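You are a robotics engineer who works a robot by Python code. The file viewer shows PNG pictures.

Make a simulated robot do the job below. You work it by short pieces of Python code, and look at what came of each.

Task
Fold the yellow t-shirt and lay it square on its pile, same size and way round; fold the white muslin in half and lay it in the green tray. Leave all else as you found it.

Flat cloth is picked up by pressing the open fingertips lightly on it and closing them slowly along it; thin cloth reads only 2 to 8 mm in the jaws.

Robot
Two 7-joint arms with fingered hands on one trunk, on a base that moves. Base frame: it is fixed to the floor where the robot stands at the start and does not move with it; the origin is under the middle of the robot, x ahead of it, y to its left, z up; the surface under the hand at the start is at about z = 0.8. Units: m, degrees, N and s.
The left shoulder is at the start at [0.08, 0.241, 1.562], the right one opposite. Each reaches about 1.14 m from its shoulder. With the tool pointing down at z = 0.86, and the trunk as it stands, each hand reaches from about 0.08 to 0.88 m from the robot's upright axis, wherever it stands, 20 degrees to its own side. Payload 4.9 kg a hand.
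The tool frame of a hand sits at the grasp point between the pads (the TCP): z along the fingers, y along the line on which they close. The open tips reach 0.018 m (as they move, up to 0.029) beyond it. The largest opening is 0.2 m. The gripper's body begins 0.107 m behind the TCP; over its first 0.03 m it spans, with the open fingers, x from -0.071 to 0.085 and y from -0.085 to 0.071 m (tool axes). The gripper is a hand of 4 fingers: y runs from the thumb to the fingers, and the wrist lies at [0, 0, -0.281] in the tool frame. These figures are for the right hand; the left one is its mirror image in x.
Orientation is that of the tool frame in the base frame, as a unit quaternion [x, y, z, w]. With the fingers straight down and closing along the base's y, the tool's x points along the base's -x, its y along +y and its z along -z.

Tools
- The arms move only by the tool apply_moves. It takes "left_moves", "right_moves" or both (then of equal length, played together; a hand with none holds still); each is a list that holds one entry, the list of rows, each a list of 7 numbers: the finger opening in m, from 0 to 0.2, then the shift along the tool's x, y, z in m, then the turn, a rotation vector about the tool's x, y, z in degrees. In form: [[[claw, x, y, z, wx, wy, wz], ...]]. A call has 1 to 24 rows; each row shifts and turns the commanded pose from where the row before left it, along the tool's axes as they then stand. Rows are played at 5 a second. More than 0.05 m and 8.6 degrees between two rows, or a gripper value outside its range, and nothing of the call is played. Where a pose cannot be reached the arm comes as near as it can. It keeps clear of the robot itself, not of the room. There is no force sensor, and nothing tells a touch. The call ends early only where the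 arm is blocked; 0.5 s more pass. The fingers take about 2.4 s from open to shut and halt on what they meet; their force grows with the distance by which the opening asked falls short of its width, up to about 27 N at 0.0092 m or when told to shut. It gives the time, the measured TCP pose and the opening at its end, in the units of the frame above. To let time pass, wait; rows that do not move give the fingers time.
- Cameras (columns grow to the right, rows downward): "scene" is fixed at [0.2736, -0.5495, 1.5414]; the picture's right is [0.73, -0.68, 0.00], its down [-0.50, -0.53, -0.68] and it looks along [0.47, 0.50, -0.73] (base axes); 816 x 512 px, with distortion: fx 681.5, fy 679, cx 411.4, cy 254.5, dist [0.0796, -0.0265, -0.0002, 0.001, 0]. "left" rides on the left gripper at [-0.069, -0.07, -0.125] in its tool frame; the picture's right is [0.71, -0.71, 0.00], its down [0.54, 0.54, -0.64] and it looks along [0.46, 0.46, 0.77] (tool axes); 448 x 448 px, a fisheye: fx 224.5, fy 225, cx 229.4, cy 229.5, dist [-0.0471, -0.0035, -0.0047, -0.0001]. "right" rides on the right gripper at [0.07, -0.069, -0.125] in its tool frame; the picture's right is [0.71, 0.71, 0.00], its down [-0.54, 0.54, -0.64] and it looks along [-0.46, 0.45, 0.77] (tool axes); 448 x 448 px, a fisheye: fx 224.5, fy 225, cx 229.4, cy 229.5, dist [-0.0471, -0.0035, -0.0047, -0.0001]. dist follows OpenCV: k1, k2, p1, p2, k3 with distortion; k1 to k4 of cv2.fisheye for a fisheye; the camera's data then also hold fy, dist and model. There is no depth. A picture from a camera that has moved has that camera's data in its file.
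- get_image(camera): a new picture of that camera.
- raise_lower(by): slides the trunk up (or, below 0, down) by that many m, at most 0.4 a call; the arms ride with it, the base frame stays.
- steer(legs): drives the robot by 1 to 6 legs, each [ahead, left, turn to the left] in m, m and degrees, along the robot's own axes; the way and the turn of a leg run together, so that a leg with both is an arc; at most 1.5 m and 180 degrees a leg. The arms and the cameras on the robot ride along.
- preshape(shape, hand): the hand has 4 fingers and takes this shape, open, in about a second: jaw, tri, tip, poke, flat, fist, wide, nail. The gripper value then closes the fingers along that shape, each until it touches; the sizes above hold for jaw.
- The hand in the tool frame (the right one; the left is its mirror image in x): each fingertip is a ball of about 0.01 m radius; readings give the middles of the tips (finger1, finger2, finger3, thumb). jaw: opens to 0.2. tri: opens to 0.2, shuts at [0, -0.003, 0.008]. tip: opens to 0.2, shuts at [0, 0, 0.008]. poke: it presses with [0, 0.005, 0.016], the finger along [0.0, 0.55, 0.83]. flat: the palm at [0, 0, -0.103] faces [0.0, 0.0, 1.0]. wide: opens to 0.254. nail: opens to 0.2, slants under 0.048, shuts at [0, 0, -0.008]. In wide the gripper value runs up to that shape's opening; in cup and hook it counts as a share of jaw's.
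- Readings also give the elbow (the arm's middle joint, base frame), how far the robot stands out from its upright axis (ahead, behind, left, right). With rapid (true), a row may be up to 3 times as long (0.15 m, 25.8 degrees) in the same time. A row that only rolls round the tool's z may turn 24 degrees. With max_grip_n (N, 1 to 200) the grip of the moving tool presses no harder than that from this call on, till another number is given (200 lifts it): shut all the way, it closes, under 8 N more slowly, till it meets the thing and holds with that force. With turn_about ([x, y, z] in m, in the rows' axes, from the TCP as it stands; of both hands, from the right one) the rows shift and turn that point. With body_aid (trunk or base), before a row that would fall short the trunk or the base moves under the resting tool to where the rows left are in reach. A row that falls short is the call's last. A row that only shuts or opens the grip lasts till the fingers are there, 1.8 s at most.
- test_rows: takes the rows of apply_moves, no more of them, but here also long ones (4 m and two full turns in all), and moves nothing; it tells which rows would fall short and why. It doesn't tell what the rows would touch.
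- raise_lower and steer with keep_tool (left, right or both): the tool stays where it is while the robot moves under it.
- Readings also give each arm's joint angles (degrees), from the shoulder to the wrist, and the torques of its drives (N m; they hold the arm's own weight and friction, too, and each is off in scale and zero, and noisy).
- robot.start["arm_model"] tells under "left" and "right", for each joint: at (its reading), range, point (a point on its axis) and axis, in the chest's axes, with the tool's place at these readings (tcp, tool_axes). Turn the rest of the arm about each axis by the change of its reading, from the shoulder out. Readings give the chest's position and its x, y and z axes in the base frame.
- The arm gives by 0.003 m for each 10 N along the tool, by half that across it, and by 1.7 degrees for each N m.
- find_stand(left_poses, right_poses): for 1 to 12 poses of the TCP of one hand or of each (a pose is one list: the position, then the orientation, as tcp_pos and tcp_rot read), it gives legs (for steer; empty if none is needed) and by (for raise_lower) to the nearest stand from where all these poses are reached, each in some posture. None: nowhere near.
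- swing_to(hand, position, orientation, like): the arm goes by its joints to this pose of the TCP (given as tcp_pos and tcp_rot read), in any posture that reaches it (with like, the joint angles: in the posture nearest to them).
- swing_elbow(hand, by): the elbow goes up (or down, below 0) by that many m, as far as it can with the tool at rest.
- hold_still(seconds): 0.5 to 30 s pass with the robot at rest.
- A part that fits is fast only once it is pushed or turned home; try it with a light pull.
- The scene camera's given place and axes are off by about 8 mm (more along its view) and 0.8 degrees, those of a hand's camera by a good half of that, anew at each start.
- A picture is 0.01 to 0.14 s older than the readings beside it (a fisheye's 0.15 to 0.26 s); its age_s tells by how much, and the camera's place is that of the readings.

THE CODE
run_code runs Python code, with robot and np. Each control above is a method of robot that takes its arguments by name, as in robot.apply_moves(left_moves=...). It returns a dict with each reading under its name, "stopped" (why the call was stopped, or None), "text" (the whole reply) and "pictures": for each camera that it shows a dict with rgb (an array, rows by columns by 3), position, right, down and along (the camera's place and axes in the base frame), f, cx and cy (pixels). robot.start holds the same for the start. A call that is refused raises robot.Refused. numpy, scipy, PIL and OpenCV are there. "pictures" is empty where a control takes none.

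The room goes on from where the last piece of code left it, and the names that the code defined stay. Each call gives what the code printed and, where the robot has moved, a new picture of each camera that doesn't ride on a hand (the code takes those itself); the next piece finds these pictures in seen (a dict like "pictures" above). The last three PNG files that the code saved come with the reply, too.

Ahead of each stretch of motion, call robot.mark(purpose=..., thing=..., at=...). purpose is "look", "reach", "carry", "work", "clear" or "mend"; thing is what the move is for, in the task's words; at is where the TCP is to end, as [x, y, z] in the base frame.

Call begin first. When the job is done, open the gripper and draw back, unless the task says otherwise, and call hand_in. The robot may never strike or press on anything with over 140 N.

Request:
begin()

```text
The code runs in /workdir/runs/start0.
t: 0.0
left_tcp_pos: [0.6197, 0.1527, 0.9883]
left_tcp_rot: [0.0, 1.0, 0.0, 0.0]
left_finger_gap: 0.1999
left_shape: jaw
left_fingertips: [[-0.1105, 0.0, 0.0075], [0.0001, 0.1099, 0.0085], [0.1096, 0.0003, 0.0075], [0.0, -0.1102, 0.0083]]
left_joint angles: [-6.3, 14.1, -3.5, 100.4, 0.9, -114.3, 100.1]
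left_joint torques: [0.2, 14.45, 0.7, 9.85, -0.04, -0.04, -0.23]
left_elbow: [0.228, 0.222, 1.138]
right_tcp_pos: [0.6451, -0.4531, 1.0093]
right_tcp_rot: [0.0, 1.0, 0.0, -0.001]
right_finger_gap: 0.1999
right_shape: jaw
right_fingertips: [[0.1093, -0.0002, 0.0085], [-0.0001, 0.1093, 0.0079], [-0.109, 0.0004, 0.0081], [-0.0002, -0.1095, 0.0082]]
right_joint angles: [53.1, 27.7, -44.9, 92.3, 20.5, -111.1, -93.9]
right_joint torques: [-1.06, 24.42, 3.88, 11.33, -0.01, -0.08, -0.03]
right_elbow: [0.244, -0.41, 1.179]
trunk travel left (down, up): [-0.58, 0.26]
robot x, y, heading: [0.0025, -0.0002, 0.0]
stands out: [0.76, 0.3, 0.32, 0.57]
chest position: [0.006, -0.0019, 1.5617]
chest axes: [[1.0, 0.0, -0.0039], [0.0, 1.0, 0.0012], [0.0039, -0.0012, 1.0]]
at 0 s; pictures: scene
```

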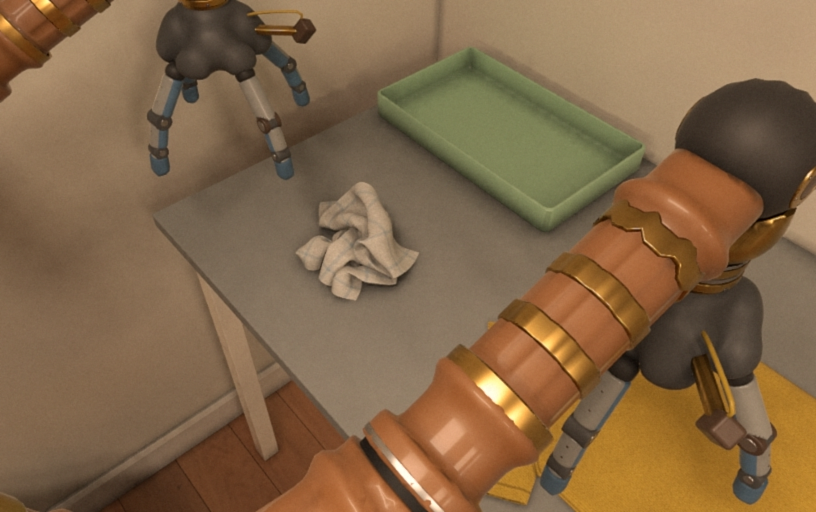

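```python
from PIL import Image
import json
print(robot.start.keys())
for c in ['scene','left','right']:
    r = robot.get_image(camera=c)
    p = r['pictures'][c]
    print(c, {k:v for k,v in p.items() if k!='rgb'})
    im=Image.fromarray(p['rgb'])
    im=im.resize((im.width*2, im.height*2), Image.LANCZOS)
    im.save(f'{c}0.png')
    globals()['P0_'+c]=p
print(robot.start['arm_model'])
print(robot.start['text'])
```

```text
dict_keys(['stopped', 'text', 't', 'left_tcp_pos', 'left_tcp_rot', 'left_finger_gap', 'left_shape', 'left_fingertips', 'left_joint angles', 'left_joint torques', 'left_elbow', 'right_tcp_pos', 'right_tcp_rot', 'right_finger_gap', 'right_shape', 'right_fingertips', 'right_joint angles', 'right_joint torques', 'right_elbow', 'trunk travel left (down, up)', 'robot x, y, heading', 'stands out', 'chest position', 'chest axes', 'pictures', 'arm_model'])
scene {'position': array([ 0.2736, -0.5495,  1.5414]), 'right': array([ 0.7299, -0.6836,  0.    ]), 'down': array([-0.5008, -0.5347, -0.6807]), 'along': array([ 0.4653,  0.4968, -0.7326]), 'f': 681.5, 'cx': 411.4, 'cy': 254.5, 'fy': 679.0, 'dist': array([ 0.0796, -0.0265, -0.0002,  0.001 ,  0.    ]), 'model': 'radial', 'age_s': 0.058}
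left {'position': array([0.6895, 0.0829, 1.1128]), 'right': array([-0.7066, -0.7077,  0.001 ]), 'down': array([-0.5416,  0.5416,  0.6429]), 'along': array([-0.4555,  0.4536, -0.766 ]), 'f': 224.5, 'cx': 229.4, 'cy': 229.5, 'fy': 225.0, 'dist': array([-0.0471, -0.0035, -0.0047, -0.0001]), 'model': 'fisheye', 'age_s': 0.236}
right {'position': array([ 0.5754, -0.5227,  1.1349]), 'right': array([-7.075e-01,  7.067e-01, -3.000e-04]), 'down': array([0.5419, 0.5428, 0.6417]), 'along': array([ 0.4537,  0.4538, -0.7669]), 'f': 224.5, 'cx': 229.4, 'cy': 229.5, 'fy': 225.0, 'dist': array([-0.0471, -0.0035, -0.0047, -0.0001]), 'model': 'fisheye', 'age_s': 0.241}
{'left': {'at': [-6.31, 14.12, -3.48, 100.36, 0.92, -114.26, 100.06], 'range': [[-107.0, 107.0], [-66.0, 124.0], [-147.0, 147.0], [2.0, 147.0], [-164.0, 164.0], [-115.0, 115.0], [-172.0, 172.0]], 'point': [[0.0735, 0.243, 0.1105], [0.074, 0.2428, 0.0001], [0.107, 0.2391, -0.1298], [0.2236, 0.2234, -0.4229], [0.3589, 0.2001, -0.4053], [0.61, 0.1556, -0.2881], [0.6105, 0.1554, -0.3581]], 'axis': [[-0.0039, 0.0012, 1.0], [-0.1099, -0.9939, 0.0008], [-0.2462, 0.028, 0.9688], [-0.1681, -0.9857, -0.0142], [-0.8947, 0.1586, -0.4176], [-0.1748, -0.9846, 0.0004], [-0.0071, 0.0017, 1.0]], 'slides': [False, False, False, False, False, False, False], 'tcp': [0.612, 0.1551, -0.5688], 'tool_axes': [[-1.0, 0.0001, -0.0071], [0.0001, 1.0, -0.0017], [0.0071, -0.0017, -1.0]]}, 'right': {'at': [53.09, 27.66, -44.92, 92.25, 20.53, -111.14, -93.89], 'range': [[-107.0, 107.0], [-66.0, 124.0], [-147.0, 147.0], [2.0, 147.0], [-164.0, 164.0], [-115.0, 115.0], [-172.0, 172.0]], 'point': [[0.0735, -0.2389, 0.111], [0.074, -0.239, 0.0007], [0.1118, -0.289, -0.1179], [0.2391, -0.4087, -0.3809], [0.3749, -0.4325, -0.3685], [0.6354, -0.45, -0.2655], [0.6359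, -0.4502, -0.3355]], 'axis': [[0.0039, -0.0012, -1.0], [-0.7996, -0.6005, -0.0024], [0.2822, -0.3723, -0.8842], [-0.1919, -0.9249, 0.3282], [0.9282, -0.0624, 0.3669], [-0.0679, -0.9977, 0.002], [0.0066, -0.0024, -1.0]], 'slides': [False, False, False, False, False, False, False], 'tcp': [0.6373, -0.4507, -0.5462], 'tool_axes': [[-1.0, 0.0, -0.0066], [0.0, 1.0, -0.0024], [0.0066, -0.0024, -1.0]]}}
t: 0.0
left_tcp_pos: [0.6197, 0.1527, 0.9883]
left_tcp_rot: [0.0, 1.0, 0.0, 0.0]
left_finger_gap: 0.1999
left_shape: jaw
left_fingertips: [[-0.1105, 0.0, 0.0075], [0.0001, 0.1099, 0.0085], [0.1096, 0.0003, 0.0075], [0.0, -0.1102, 0.0083]]
left_joint angles: [-6.3, 14.1, -3.5, 100.4, 0.9, -114.3, 100.1]
left_joint torques: [0.2, 14.45, 0.7, 9.85, -0.04, -0.04, -0.23]
left_elbow: [0.228, 0.222, 1.138]
right_tcp_pos: [0.6451, -0.4531, 1.0093]
right_tcp_rot: [0.0, 1.0, 0.0, -0.001]
right_finger_gap: 0.1999
right_shape: jaw
right_fingertips: [[0.1093, -0.0002, 0.0085], [-0.0001, 0.1093, 0.0079], [-0.109, 0.0004, 0.0081], [-0.0002, -0.1095, 0.0082]]
right_joint angles: [53.1, 27.7, -44.9, 92.3, 20.5, -111.1, -93.9]
right_joint torques: [-1.06, 24.42, 3.88, 11.33, -0.01, -0.08, -0.03]
right_elbow: [0.244, -0.41, 1.179]
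trunk travel left (down, up): [-0.58, 0.26]
robot x, y, heading: [0.0025, -0.0002, 0.0]
stands out: [0.76, 0.3, 0.32, 0.57]
chest position: [0.006, -0.0019, 1.5617]
chest axes: [[1.0, 0.0, -0.0039], [0.0, 1.0, 0.0012], [0.0039, -0.0012, 1.0]]
at 0 s; pictures: scene0.png, left0.png, right0.png
```

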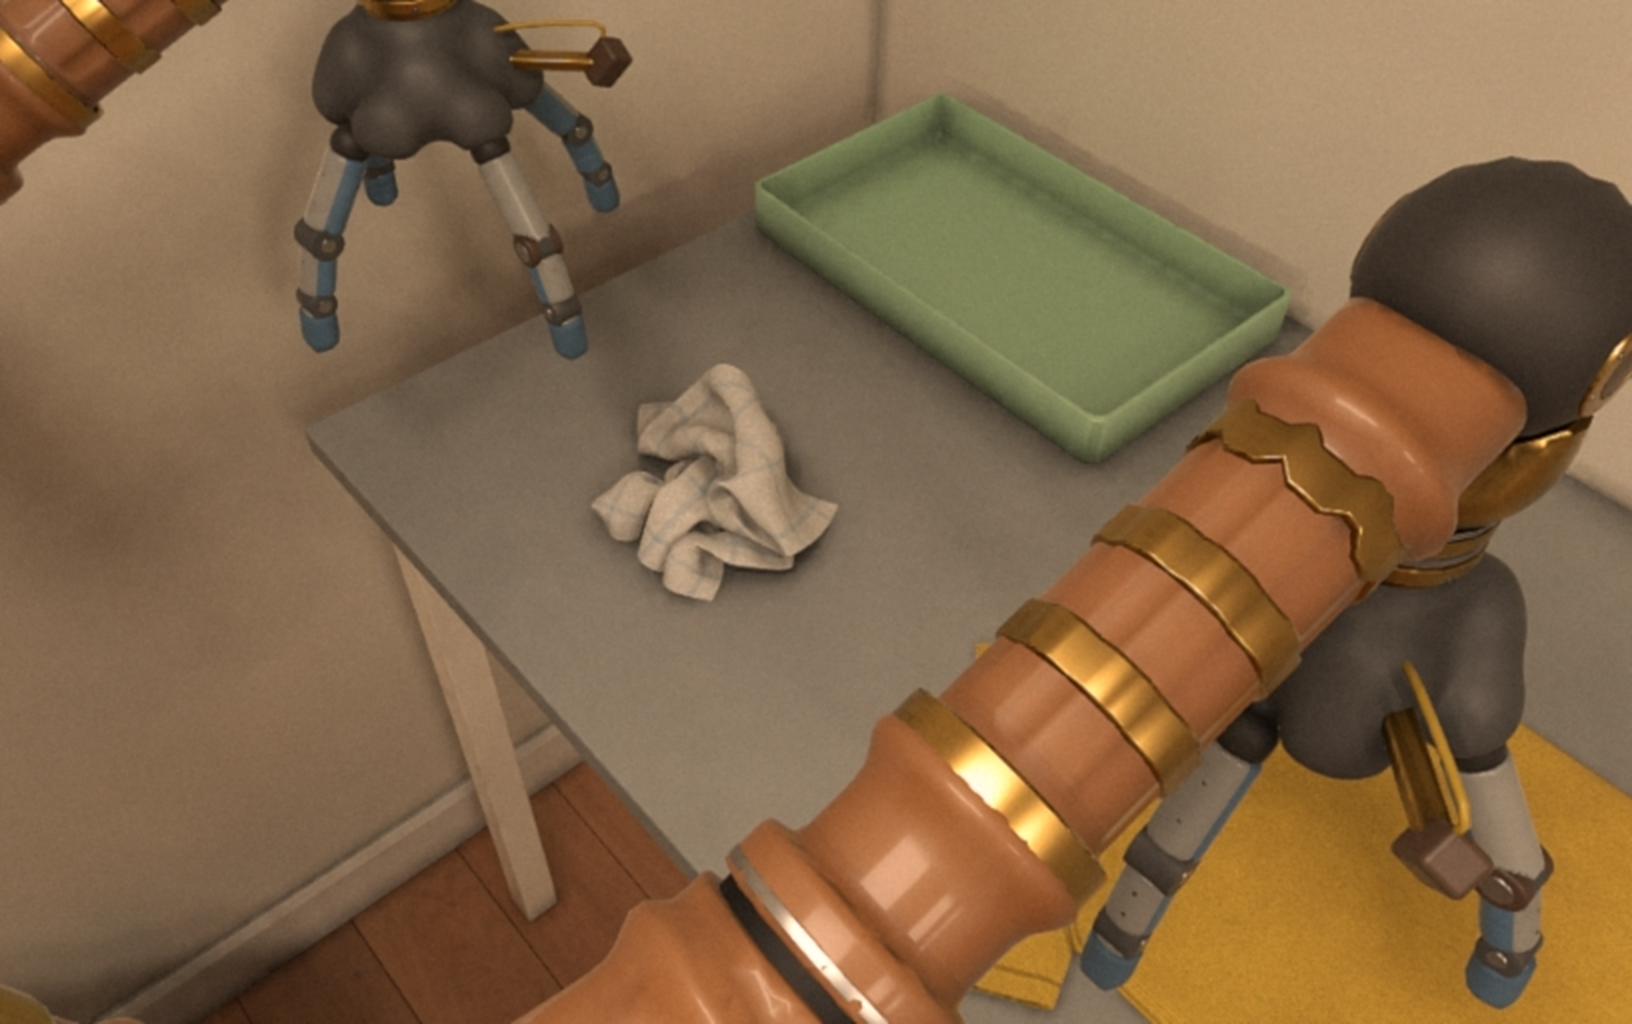

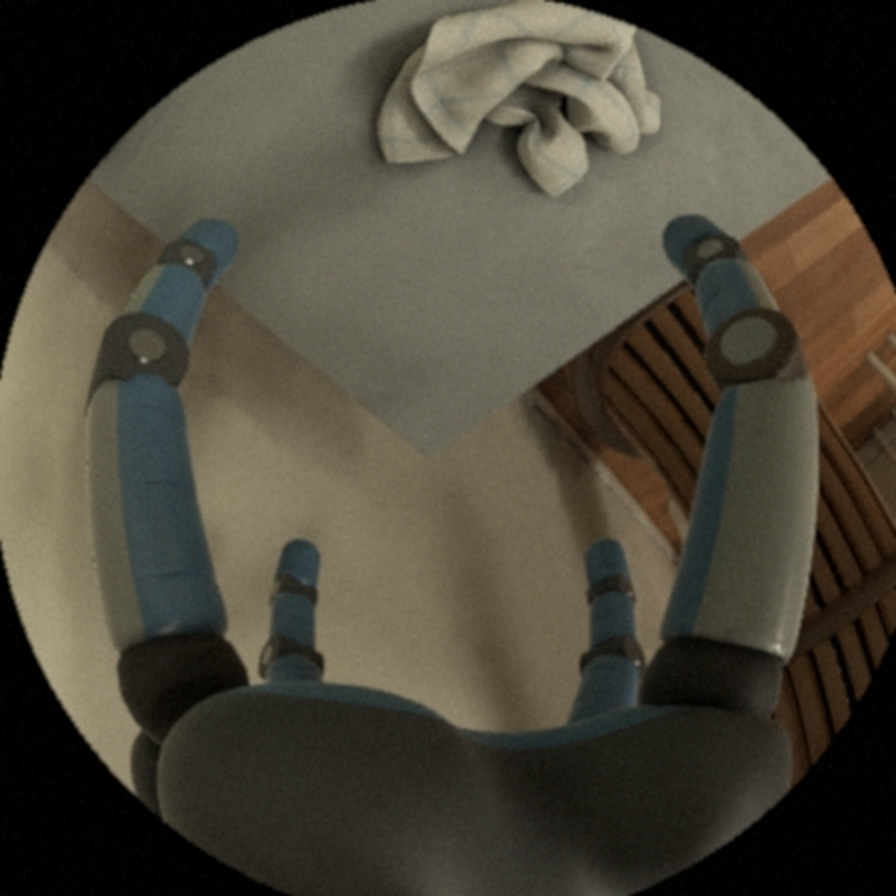

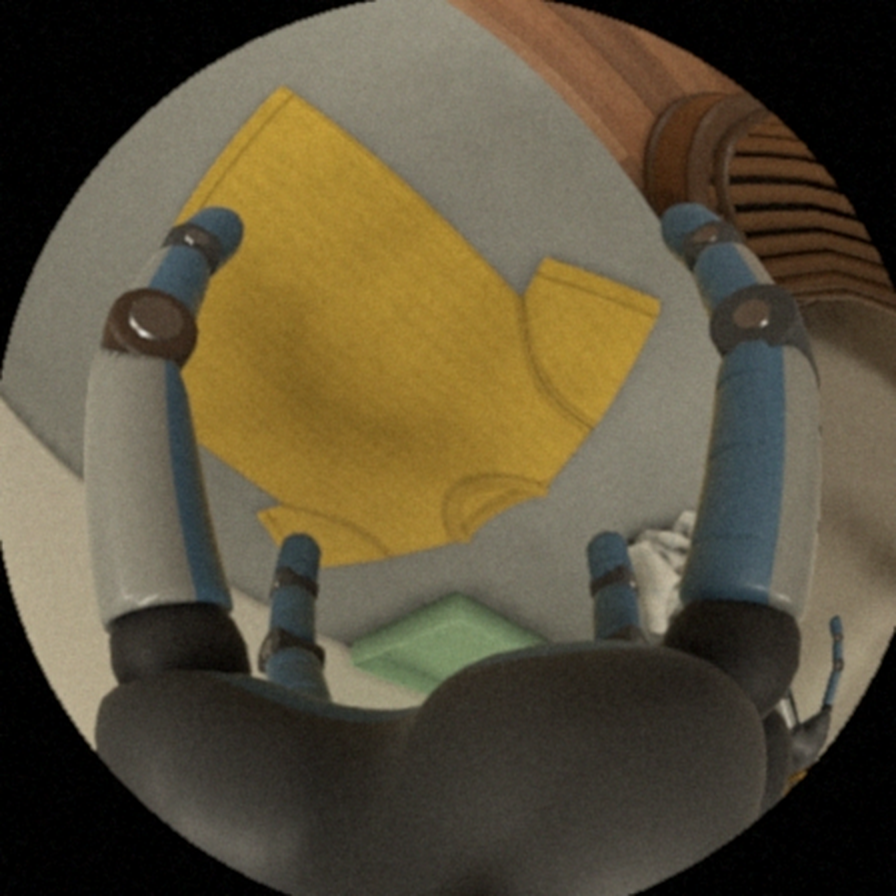

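```python
import cv2
from scipy.spatial.transform import Rotation as Rot
from PIL import ImageDraw
def proj(p, X):
    X=np.asarray(X,float); sh=X.shape[:-1]; X=X.reshape(-1,3)
    d=X-p['position']
    x=d@p['right']; y=d@p['down']; z=d@p['along']
    k=p['dist']
    if p['model']=='fisheye':
        r=np.hypot(x,y); th=np.arctan2(r,z)
        td=th*(1+k[0]*th**2+k[1]*th**4+k[2]*th**6+k[3]*th**8)
        s=td/np.maximum(r,1e-9)
        u=p['f']*x*s+p['cx']; v=p['fy']*y*s+p['cy']
        bad=th>1.25
    else:
        a=x/z;b=y/z;r2=a*a+b*b
        f=1+k[0]*r2+k[1]*r2**2+k[4]*r2**3
        u=p['f']*(a*f+2*k[2]*a*b+k[3]*(r2+2*a*a))+p['cx']
        v=p['fy']*(b*f+k[2]*(r2+2*b*b)+2*k[3]*a*b)+p['cy']
        bad=(z<=0.01)|(r2>1.0)
    u=np.where(bad,-1e4,u); v=np.where(bad,-1e4,v)
    return np.stack([u,v],-1).reshape(sh+(2,))
def ray(p,u,v):
    K=np.array([[p['f'],0,p['cx']],[0,p['fy'],p['cy']],[0,0,1]])
    if p['model']=='fisheye':
        a=(u-p['cx'])/p['f']; b=(v-p['cy'])/p['fy']; td=np.hypot(a,b); k=p['dist']; th=td
        for i in range(30):
            th=td/(1+k[0]*th**2+k[1]*th**4+k[2]*th**6+k[3]*th**8)
        s=np.sin(th)/max(td,1e-9)
        d=a*s*p['right']+b*s*p['down']+np.cos(th)*p['along']
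    else:
        q=cv2.undistortPoints(np.array([[[u,v]]],float),K,np.array(p['dist']))[0,0]
        d=q[0]*p['right']+q[1]*p['down']+p['along']
    return d/np.linalg.norm(d)
def onz(p,u,v,z=0.8):
    d=ray(p,u,v); t=(z-p['position'][2])/d[2]
    return p['position']+t*d
def tri(obs):
    A=np.zeros((3,3));b=np.zeros(3)
    for p,u,v in obs:
        d=ray(p,u,v);M=np.eye(3)-np.outer(d,d);A+=M;b+=M@p['position']
    X=np.linalg.solve(A,b)
    res=[np.linalg.norm(np.cross(X-p['position'],ray(p,u,v))) for p,u,v in obs]
    return X,np.round(res,4)
def ortho(p,xr=(0.3,1.2),yr=(-1.1,0.5),z=0.8,res=0.001,grid=0.1,name=None,marks=()):
    # picture: up = +x, left = +y
    xs=np.arange(xr[1],xr[0],-res); ys=np.arange(yr[1],yr[0],-res)
    XX,YY=np.meshgrid(xs,ys,indexing='ij')
    uv=proj(p,np.stack([XX,YY,np.full_like(XX,z)],-1)).astype(np.float32)
    im=cv2.remap(p['rgb'],uv[...,0],uv[...,1],cv2.INTER_CUBIC)
    raw=im.copy()
    if grid:
        ov=im.copy()
        for x in np.arange(np.ceil(xr[0]/grid)*grid,xr[1]+1e-6,grid):
            r=int(round((xr[1]-x)/res)); cv2.line(ov,(0,r),(im.shape[1],r),(0,255,255),1)
            cv2.putText(im,f'{x:.2f}',(2,r-3),0,0.45,(255,255,255),1);cv2.putText(ov,f'{x:.2f}',(2,r-3),0,0.45,(255,255,255),1)
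        for y in np.arange(np.ceil(yr[0]/grid)*grid,yr[1]+1e-6,grid):
            c=int(round((yr[1]-y)/res)); cv2.line(ov,(c,0),(c,im.shape[0]),(0,255,255),1)
            cv2.putText(im,f'{y:.2f}',(c+2,12),0,0.45,(255,255,255),1);cv2.putText(ov,f'{y:.2f}',(c+2,12),0,0.45,(255,255,255),1)
        im=cv2.addWeighted(ov,0.3,im,0.7,0)
    for m in marks:
        cv2.circle(im,(int(round((yr[1]-m[1])/res)),int(round((xr[1]-m[0])/res))),4,(255,0,0),1)
    if name: Image.fromarray(im).save(name)
    return raw
ortho(P0_scene,name='o1.png');ortho(P0_right,name='o2.png');ortho(P0_left,name='o3.png')
print(tri([(P0_scene,306/2,431/2),(P0_left,432/2,459/2)]))
```

```text
(array([0.51242223, 0.29608469, 0.78887247]), array([0.0032, 0.0032]))
at 0 s; pictures: o1.png, o2.png, o3.png
```

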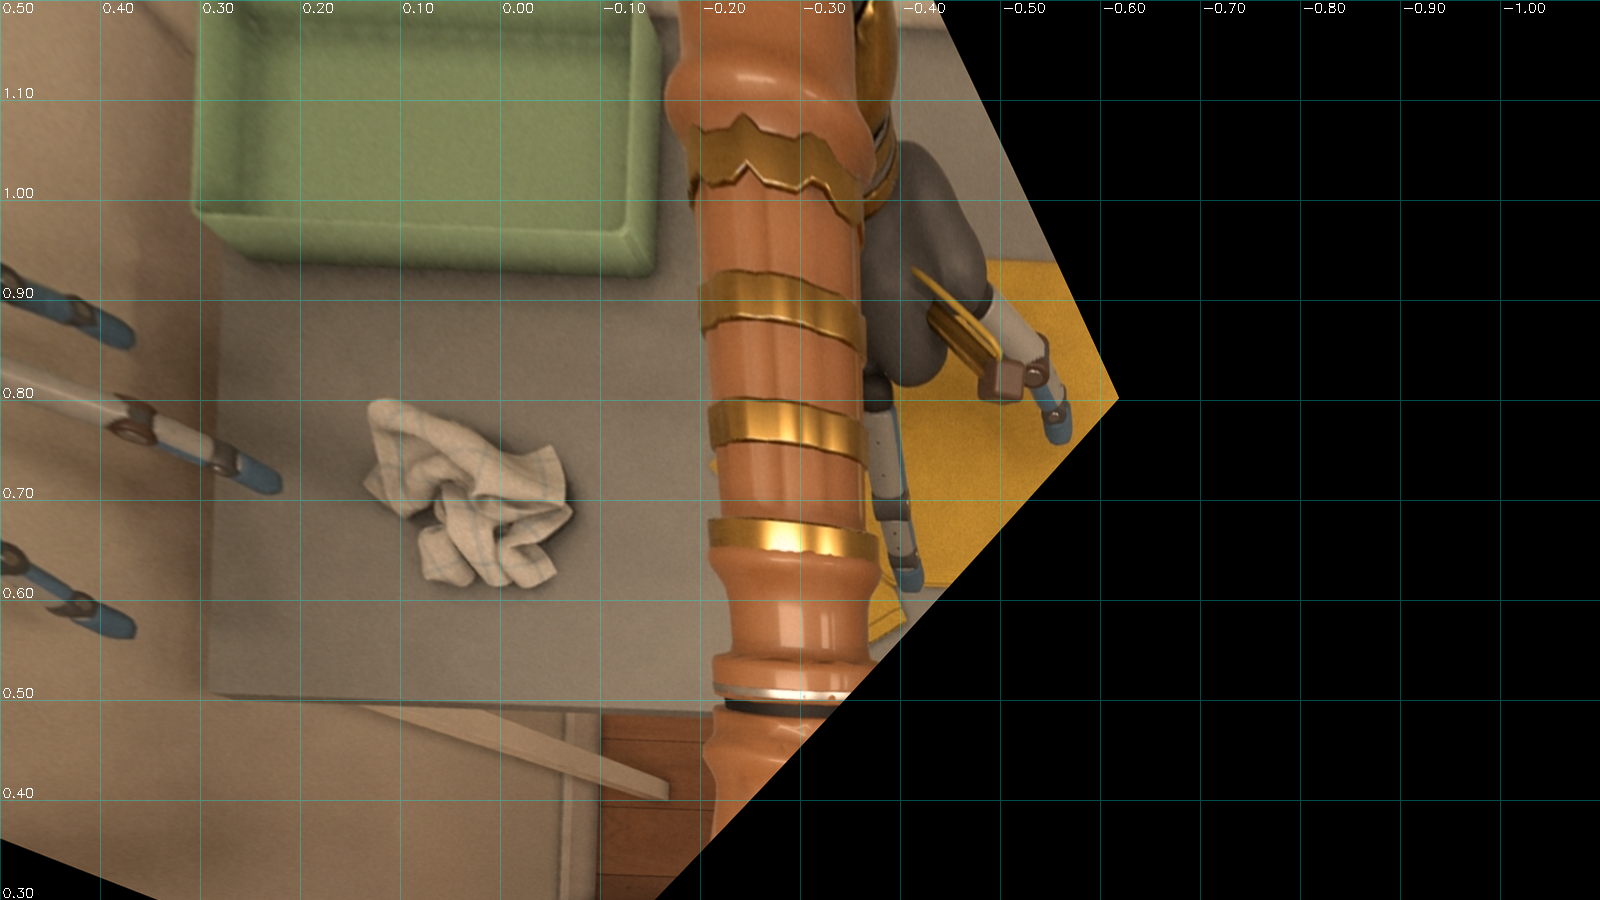

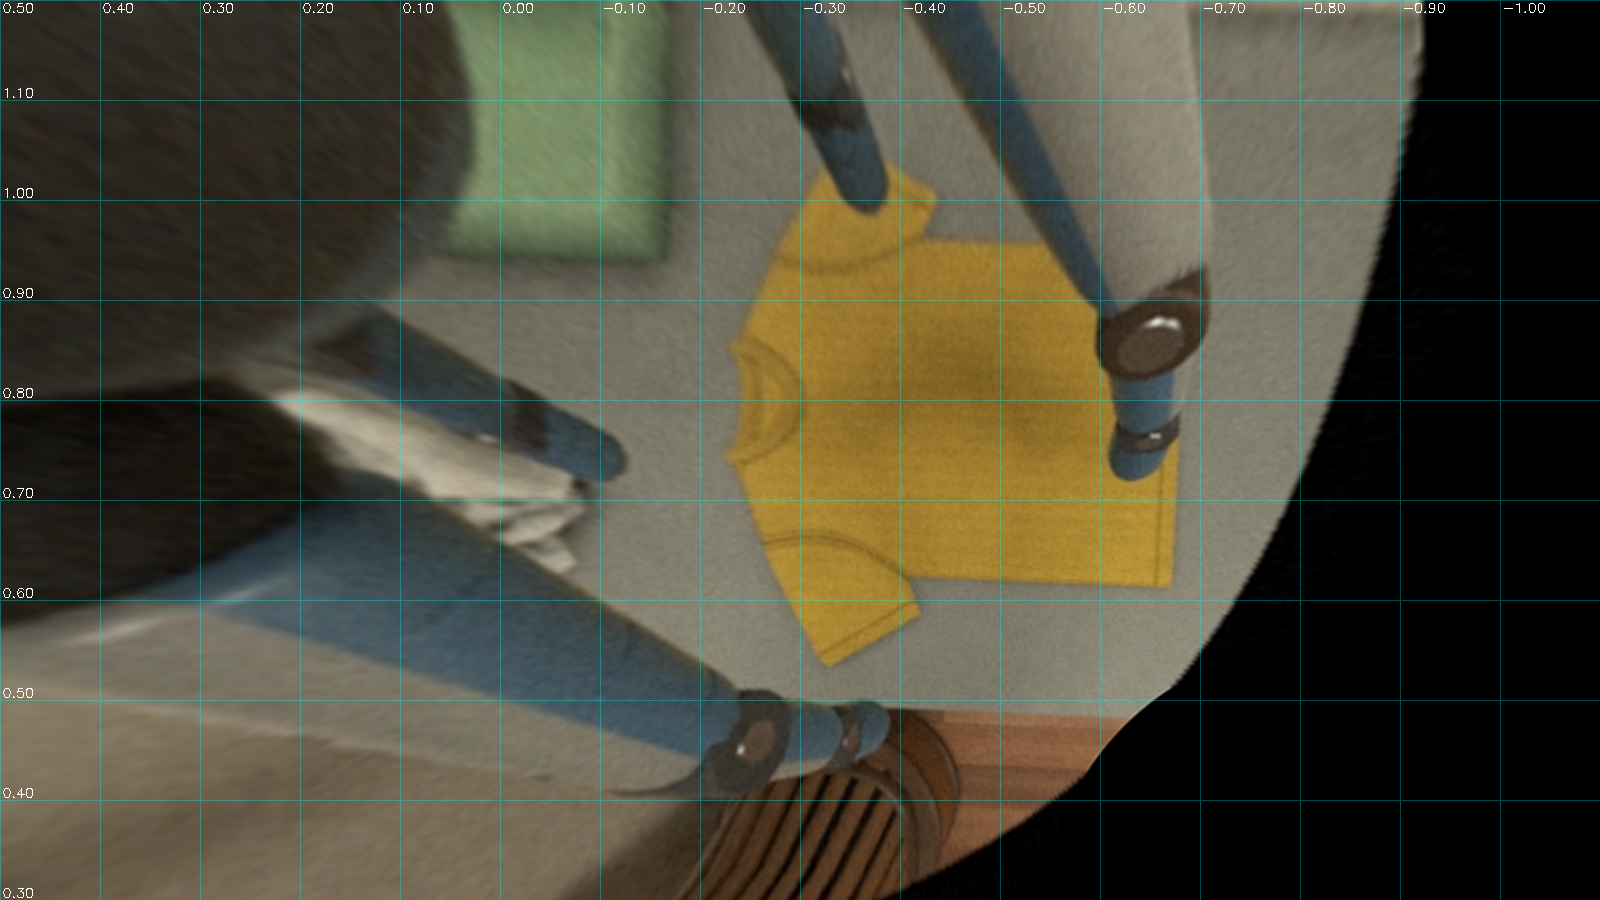

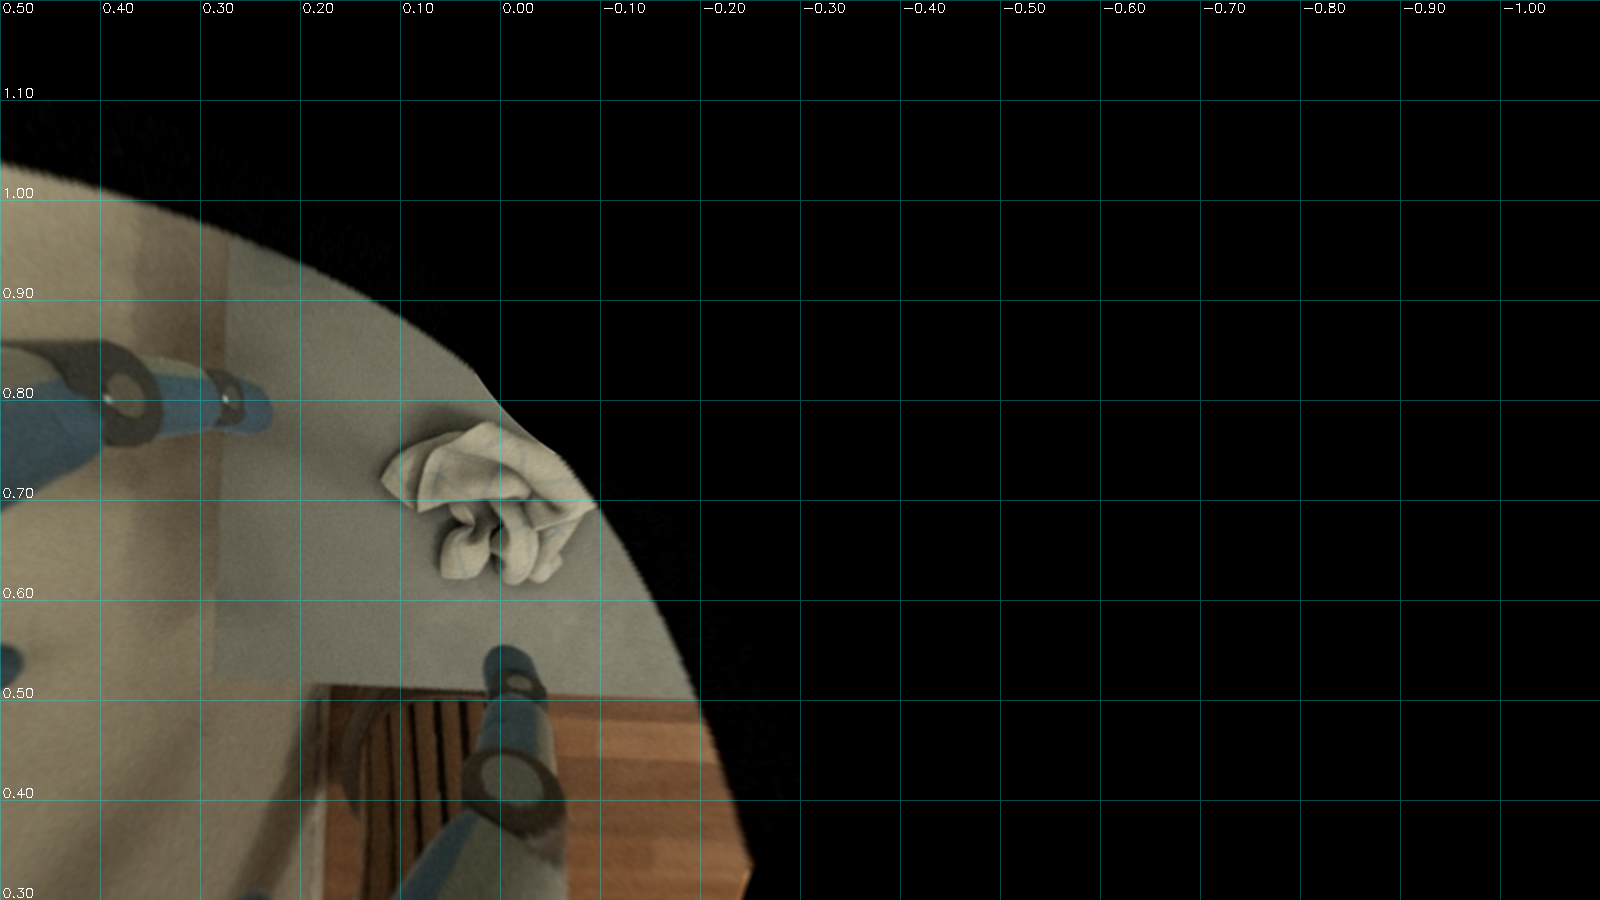

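```python
from scipy.spatial.transform import Slerp
R0=Rot.from_quat([0,1,0,0])
def ori(yaw=0,tilt=None):
    R=Rot.from_euler('z',yaw,degrees=True)*R0
    if tilt is not None: R=Rot.from_rotvec(np.radians(tilt))*R   # rotvec in base axes
    return R
S={}
def sync(r,hands=('left','right')):
    for h in hands:
        S[h]=dict(p=np.array(r[h+'_tcp_pos'],float),R=Rot.from_quat(r[h+'_tcp_rot']),g=S.get(h,{}).get('g',0.2))
sync(robot.start)
LAST=robot.start
def interp(h,wps,step=0.04,ang=8.0,start=None):
    # wps: list of (p,R,g[,n]); returns the list of absolute poses
    c=dict(start or S[h]); out=[]
    for w in wps:
        p=c['p'] if w[0] is None else np.array(w[0],float); R=c['R'] if w[1] is None else w[1]; g=c['g'] if w[2] is None else w[2]
        a=np.degrees((c['R'].inv()*R).magnitude())
        n=max(1,int(np.ceil(np.linalg.norm(p-c['p'])/step-1e-9)),int(np.ceil(a/ang-1e-9)))
        if len(w)>3: n=w[3]
        rv=(c['R'].inv()*R).as_rotvec()
        for i in range(1,n+1):
            t=i/n
            out.append((c['p']+(p-c['p'])*t, c['R']*Rot.from_rotvec(rv*t), c['g']+(g-c['g'])*t))
        c=dict(p=p,R=R,g=g)
    return out
def torows(h,poses,start=None):
    c=start or S[h]; p0,Rr=c['p'],c['R']; rows=[]
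    for p,R,g in poses:
        d=Rr.inv().apply(p-p0); w=np.degrees((Rr.inv()*R).as_rotvec())
        rows.append([float(np.clip(g,0,0.254))]+[float(x) for x in d]+[float(x) for x in w]); p0,Rr=p,R
    return rows
def brief(r):
    s=f"t={r['t']} stopped={r['stopped']} base={r['robot x, y, heading']} trunk={r['trunk travel left (down, up)']}"
    for h in ('left','right'):
        e=np.array(r[h+'_tcp_pos'])-S[h]['p']; a=np.degrees((S[h]['R'].inv()*Rot.from_quat(r[h+'_tcp_rot'])).magnitude())
        s+=f"\n {h}: {r[h+'_tcp_pos']} err={np.round(e,4)} {a:.1f}deg gap={r[h+'_finger_gap']} q={r[h+'_joint angles']}"
    print(s)
def play(L=None,Rr=None,quiet=False,**kw):
    global LAST
    P={'left':L,'right':Rr}; P={h:list(v) for h,v in P.items() if v}
    n=max(len(v) for v in P.values())
    for h in P: P[h]+= [P[h][-1]]*(n-len(P[h]))
    k=int(np.ceil(n/24)); m=int(np.ceil(n/k))
    for i in range(0,n,m):
        args={h+'_moves':[torows(h,P[h][i:i+m])] for h in P}
        r=robot.apply_moves(**args,**kw); LAST=r
        for h in P:
            p,R,g=P[h][i:i+m][-1]; S[h]=dict(p=p,R=R,g=g)
        if r['stopped']:
            print('STOPPED',r['text']); brief(r); sync(r,tuple(P)); raise RuntimeError('stopped')
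    if not quiet: brief(r)
    return r
def test(L=None,Rr=None,**kw):
    args={}
    for h,v in (('left',L),('right',Rr)):
        if v: args[h+'_moves']=[torows(h,v)]
    r=robot.test_rows(**args,**kw); print(r['text']); return r
def snap(c,name=None,scale=2):
    p=robot.get_image(camera=c)['pictures'][c]
    if name:
        im=Image.fromarray(p['rgb']); im.resize((im.width*scale,im.height*scale),Image.LANCZOS).save(name)
    return p
path=interp('right',[([0.70,-0.66,1.08],ori(-110),0.2)])
print(len(path)); r=test(Rr=path); print(r.keys())
```

```text
14
every row is in reach
right fingertips at the last pose, as now bent (base frame): [[0.736, -0.557, 1.074], [0.801, -0.696, 1.075], [0.661, -0.761, 1.074], [0.595, -0.621, 1.074]]
dict_keys(['stopped', 'text', 'every row is in reach', 'right fingertips at the last pose, as now bent (base frame)', 'pictures'])
at 0 s; pictures: scene
```

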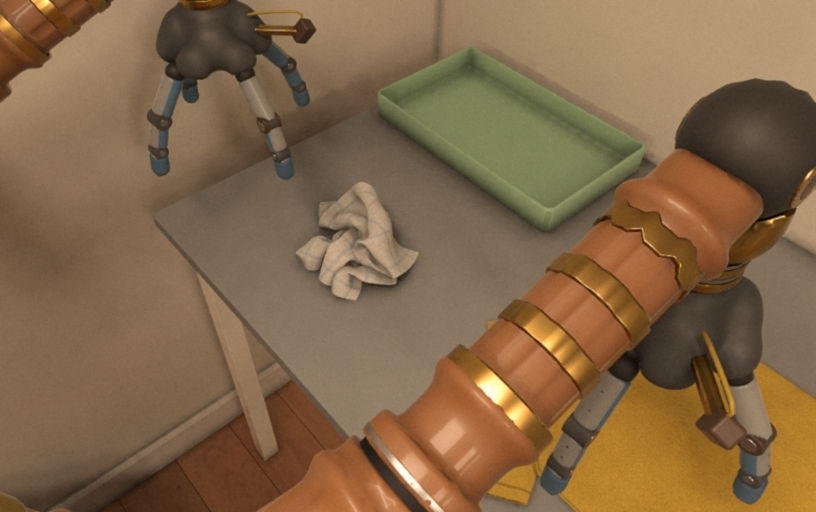

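```python
robot.mark(purpose='look',thing='the pile of t-shirts',at=[0.70,-0.66,1.08])
play(Rr=path)
P1_right=snap('right','r1.png')
ortho(P1_right,xr=(0.3,1.3),yr=(-1.7,-0.1),name='o1.png')
P1_scene=snap('scene')
ortho(P1_scene,name='o2.png');
```

```text
t=4.0 stopped=None base=[0.0025, -0.0002, 0.0] trunk=[-0.58, 0.26]
 left: [0.6197, 0.1527, 0.9881] err=[ 0.      0.     -0.0002] 0.2deg gap=0.1999 q=[-6.3, 14.1, -3.5, 100.4, 0.9, -114.3, 100.0]
 right: [0.6981, -0.6596, 1.082] err=[-0.0019  0.0004  0.002 ] 0.1deg gap=0.1999 q=[41.9, 44.2, -14.3, 66.3, 10.4, -109.0, -8.1]
at 4 s; pictures: scene, r1.png, o1.png, o2.png
```

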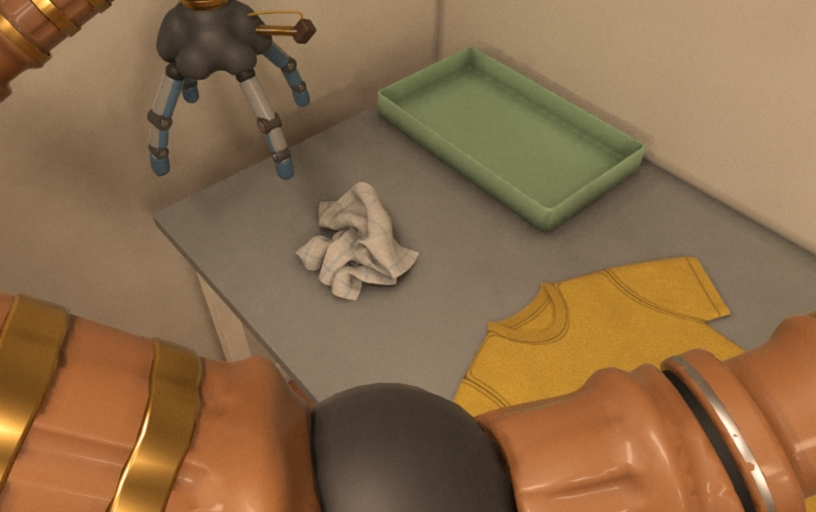

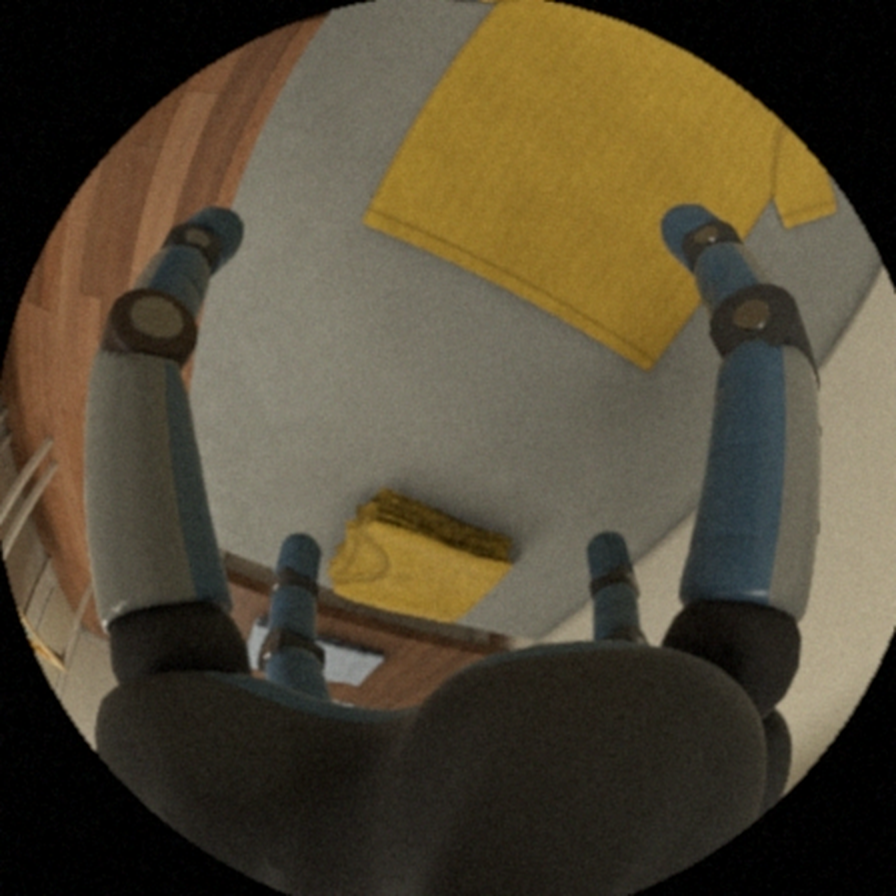

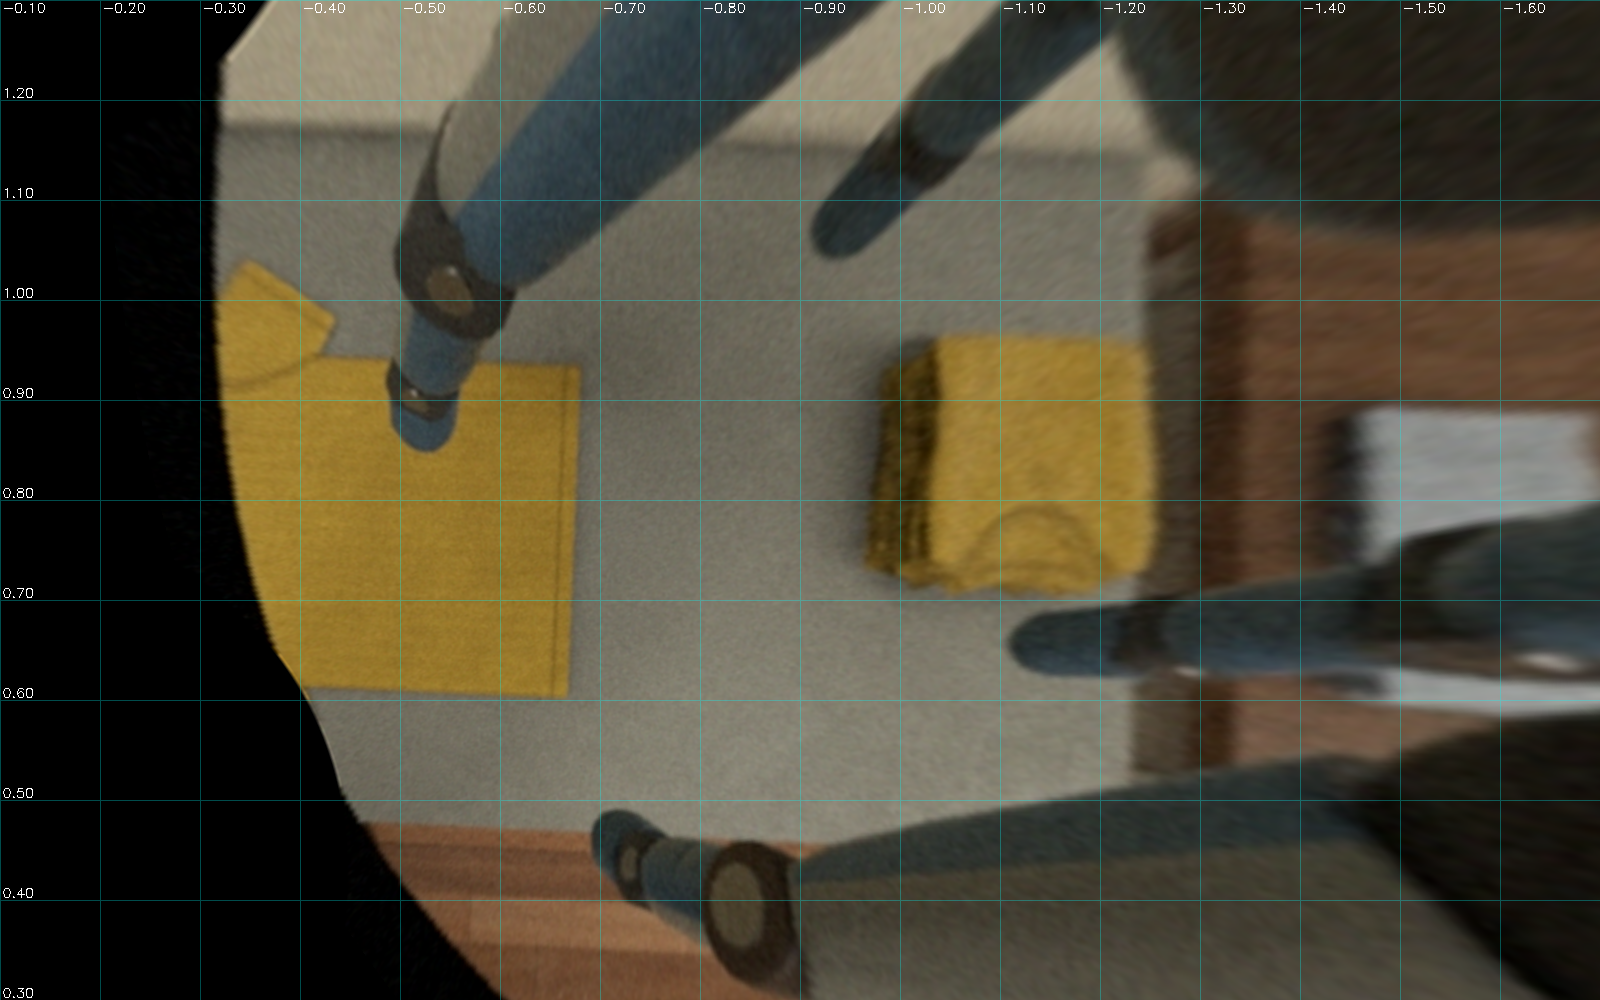

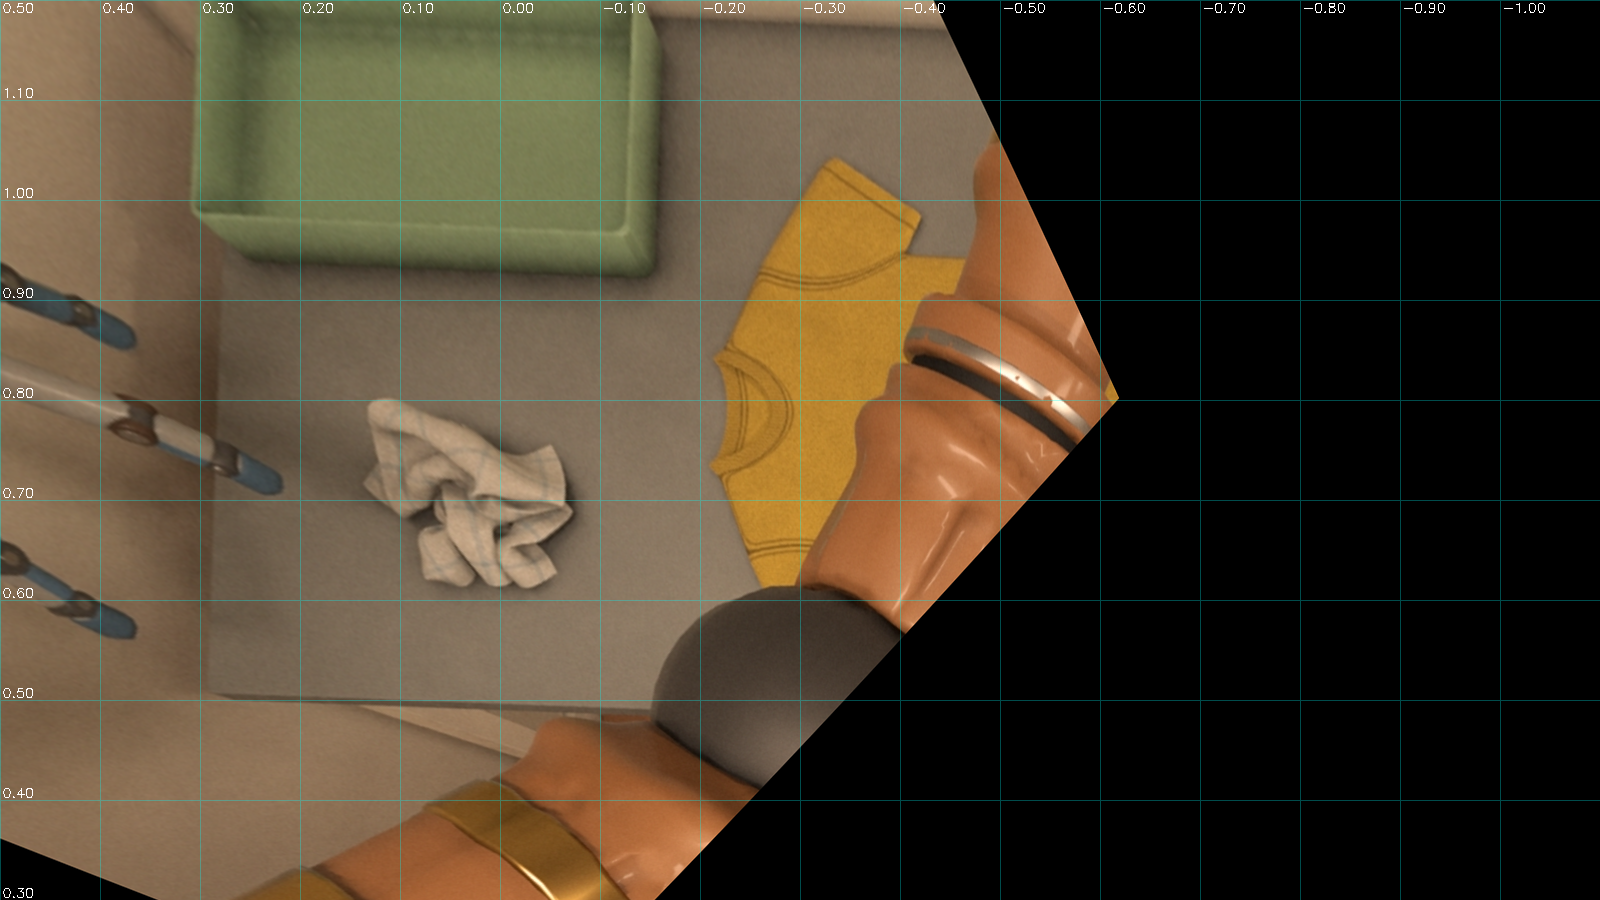

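```python
robot.mark(purpose='reach',thing='yellow t-shirt',at=[0.72,-0.29,0.99])
r=robot.steer(legs=[[0.10,-0.44,0]]); LAST=r; print(r['text']); sync(r)
P2_right=snap('right','r1.png'); P2_left=snap('left','l1.png'); P2_scene=snap('scene')
print(P2_scene['position'])
ortho(P2_right,xr=(0.6,1.05),yr=(-1.35,-0.85),z=0.845,res=0.0005,grid=0.05,name='o1.png');
```

```text
t: 7.2
left_tcp_pos: [0.7183, -0.293, 0.988]
left_tcp_rot: [0.003, 1.0, 0.0, -0.001]
left_finger_gap: 0.1999
left_shape: jaw
left_fingertips: [[-0.1105, 0.0, 0.0075], [0.0001, 0.1099, 0.0085], [0.1096, 0.0003, 0.0075], [0.0, -0.1102, 0.0083]]
left_joint angles: [-6.2, 14.1, -3.4, 100.4, 0.9, -114.3, 99.9]
left_joint torques: [-0.83, 14.55, 0.12, 9.54, 0.03, 0.06, -0.21]
left_elbow: [0.327, -0.223, 1.138]
right_tcp_pos: [0.7923, -1.1057, 1.0834]
right_tcp_rot: [0.821, 0.571, -0.001, 0.001]
right_finger_gap: 0.1999
right_shape: jaw
right_fingertips: [[0.1093, -0.0002, 0.0085], [-0.0001, 0.1093, 0.0079], [-0.109, 0.0004, 0.0081], [-0.0002, -0.1095, 0.0082]]
right_joint angles: [41.8, 44.2, -14.3, 66.3, 10.4, -109.1, -8.0]
right_joint torques: [0.17, 35.98, 1.83, 11.7, 0.11, -0.09, -0.07]
right_elbow: [0.436, -0.906, 1.269]
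trunk travel left (down, up): [-0.58, 0.26]
robot x, y, heading: [0.1002, -0.4437, -0.2]
stands out: [0.82, 0.3, 0.33, 0.77]
chest position: [0.1042, -0.4449, 1.5617]
chest axes: [[1.0, -0.0061, -0.0041], [0.0061, 1.0, 0.0006], [0.0041, -0.0006, 1.0]]
[ 0.2736 -0.5495  1.5414]
at 7 s; pictures: scene, r1.png, l1.png, o1.png
```

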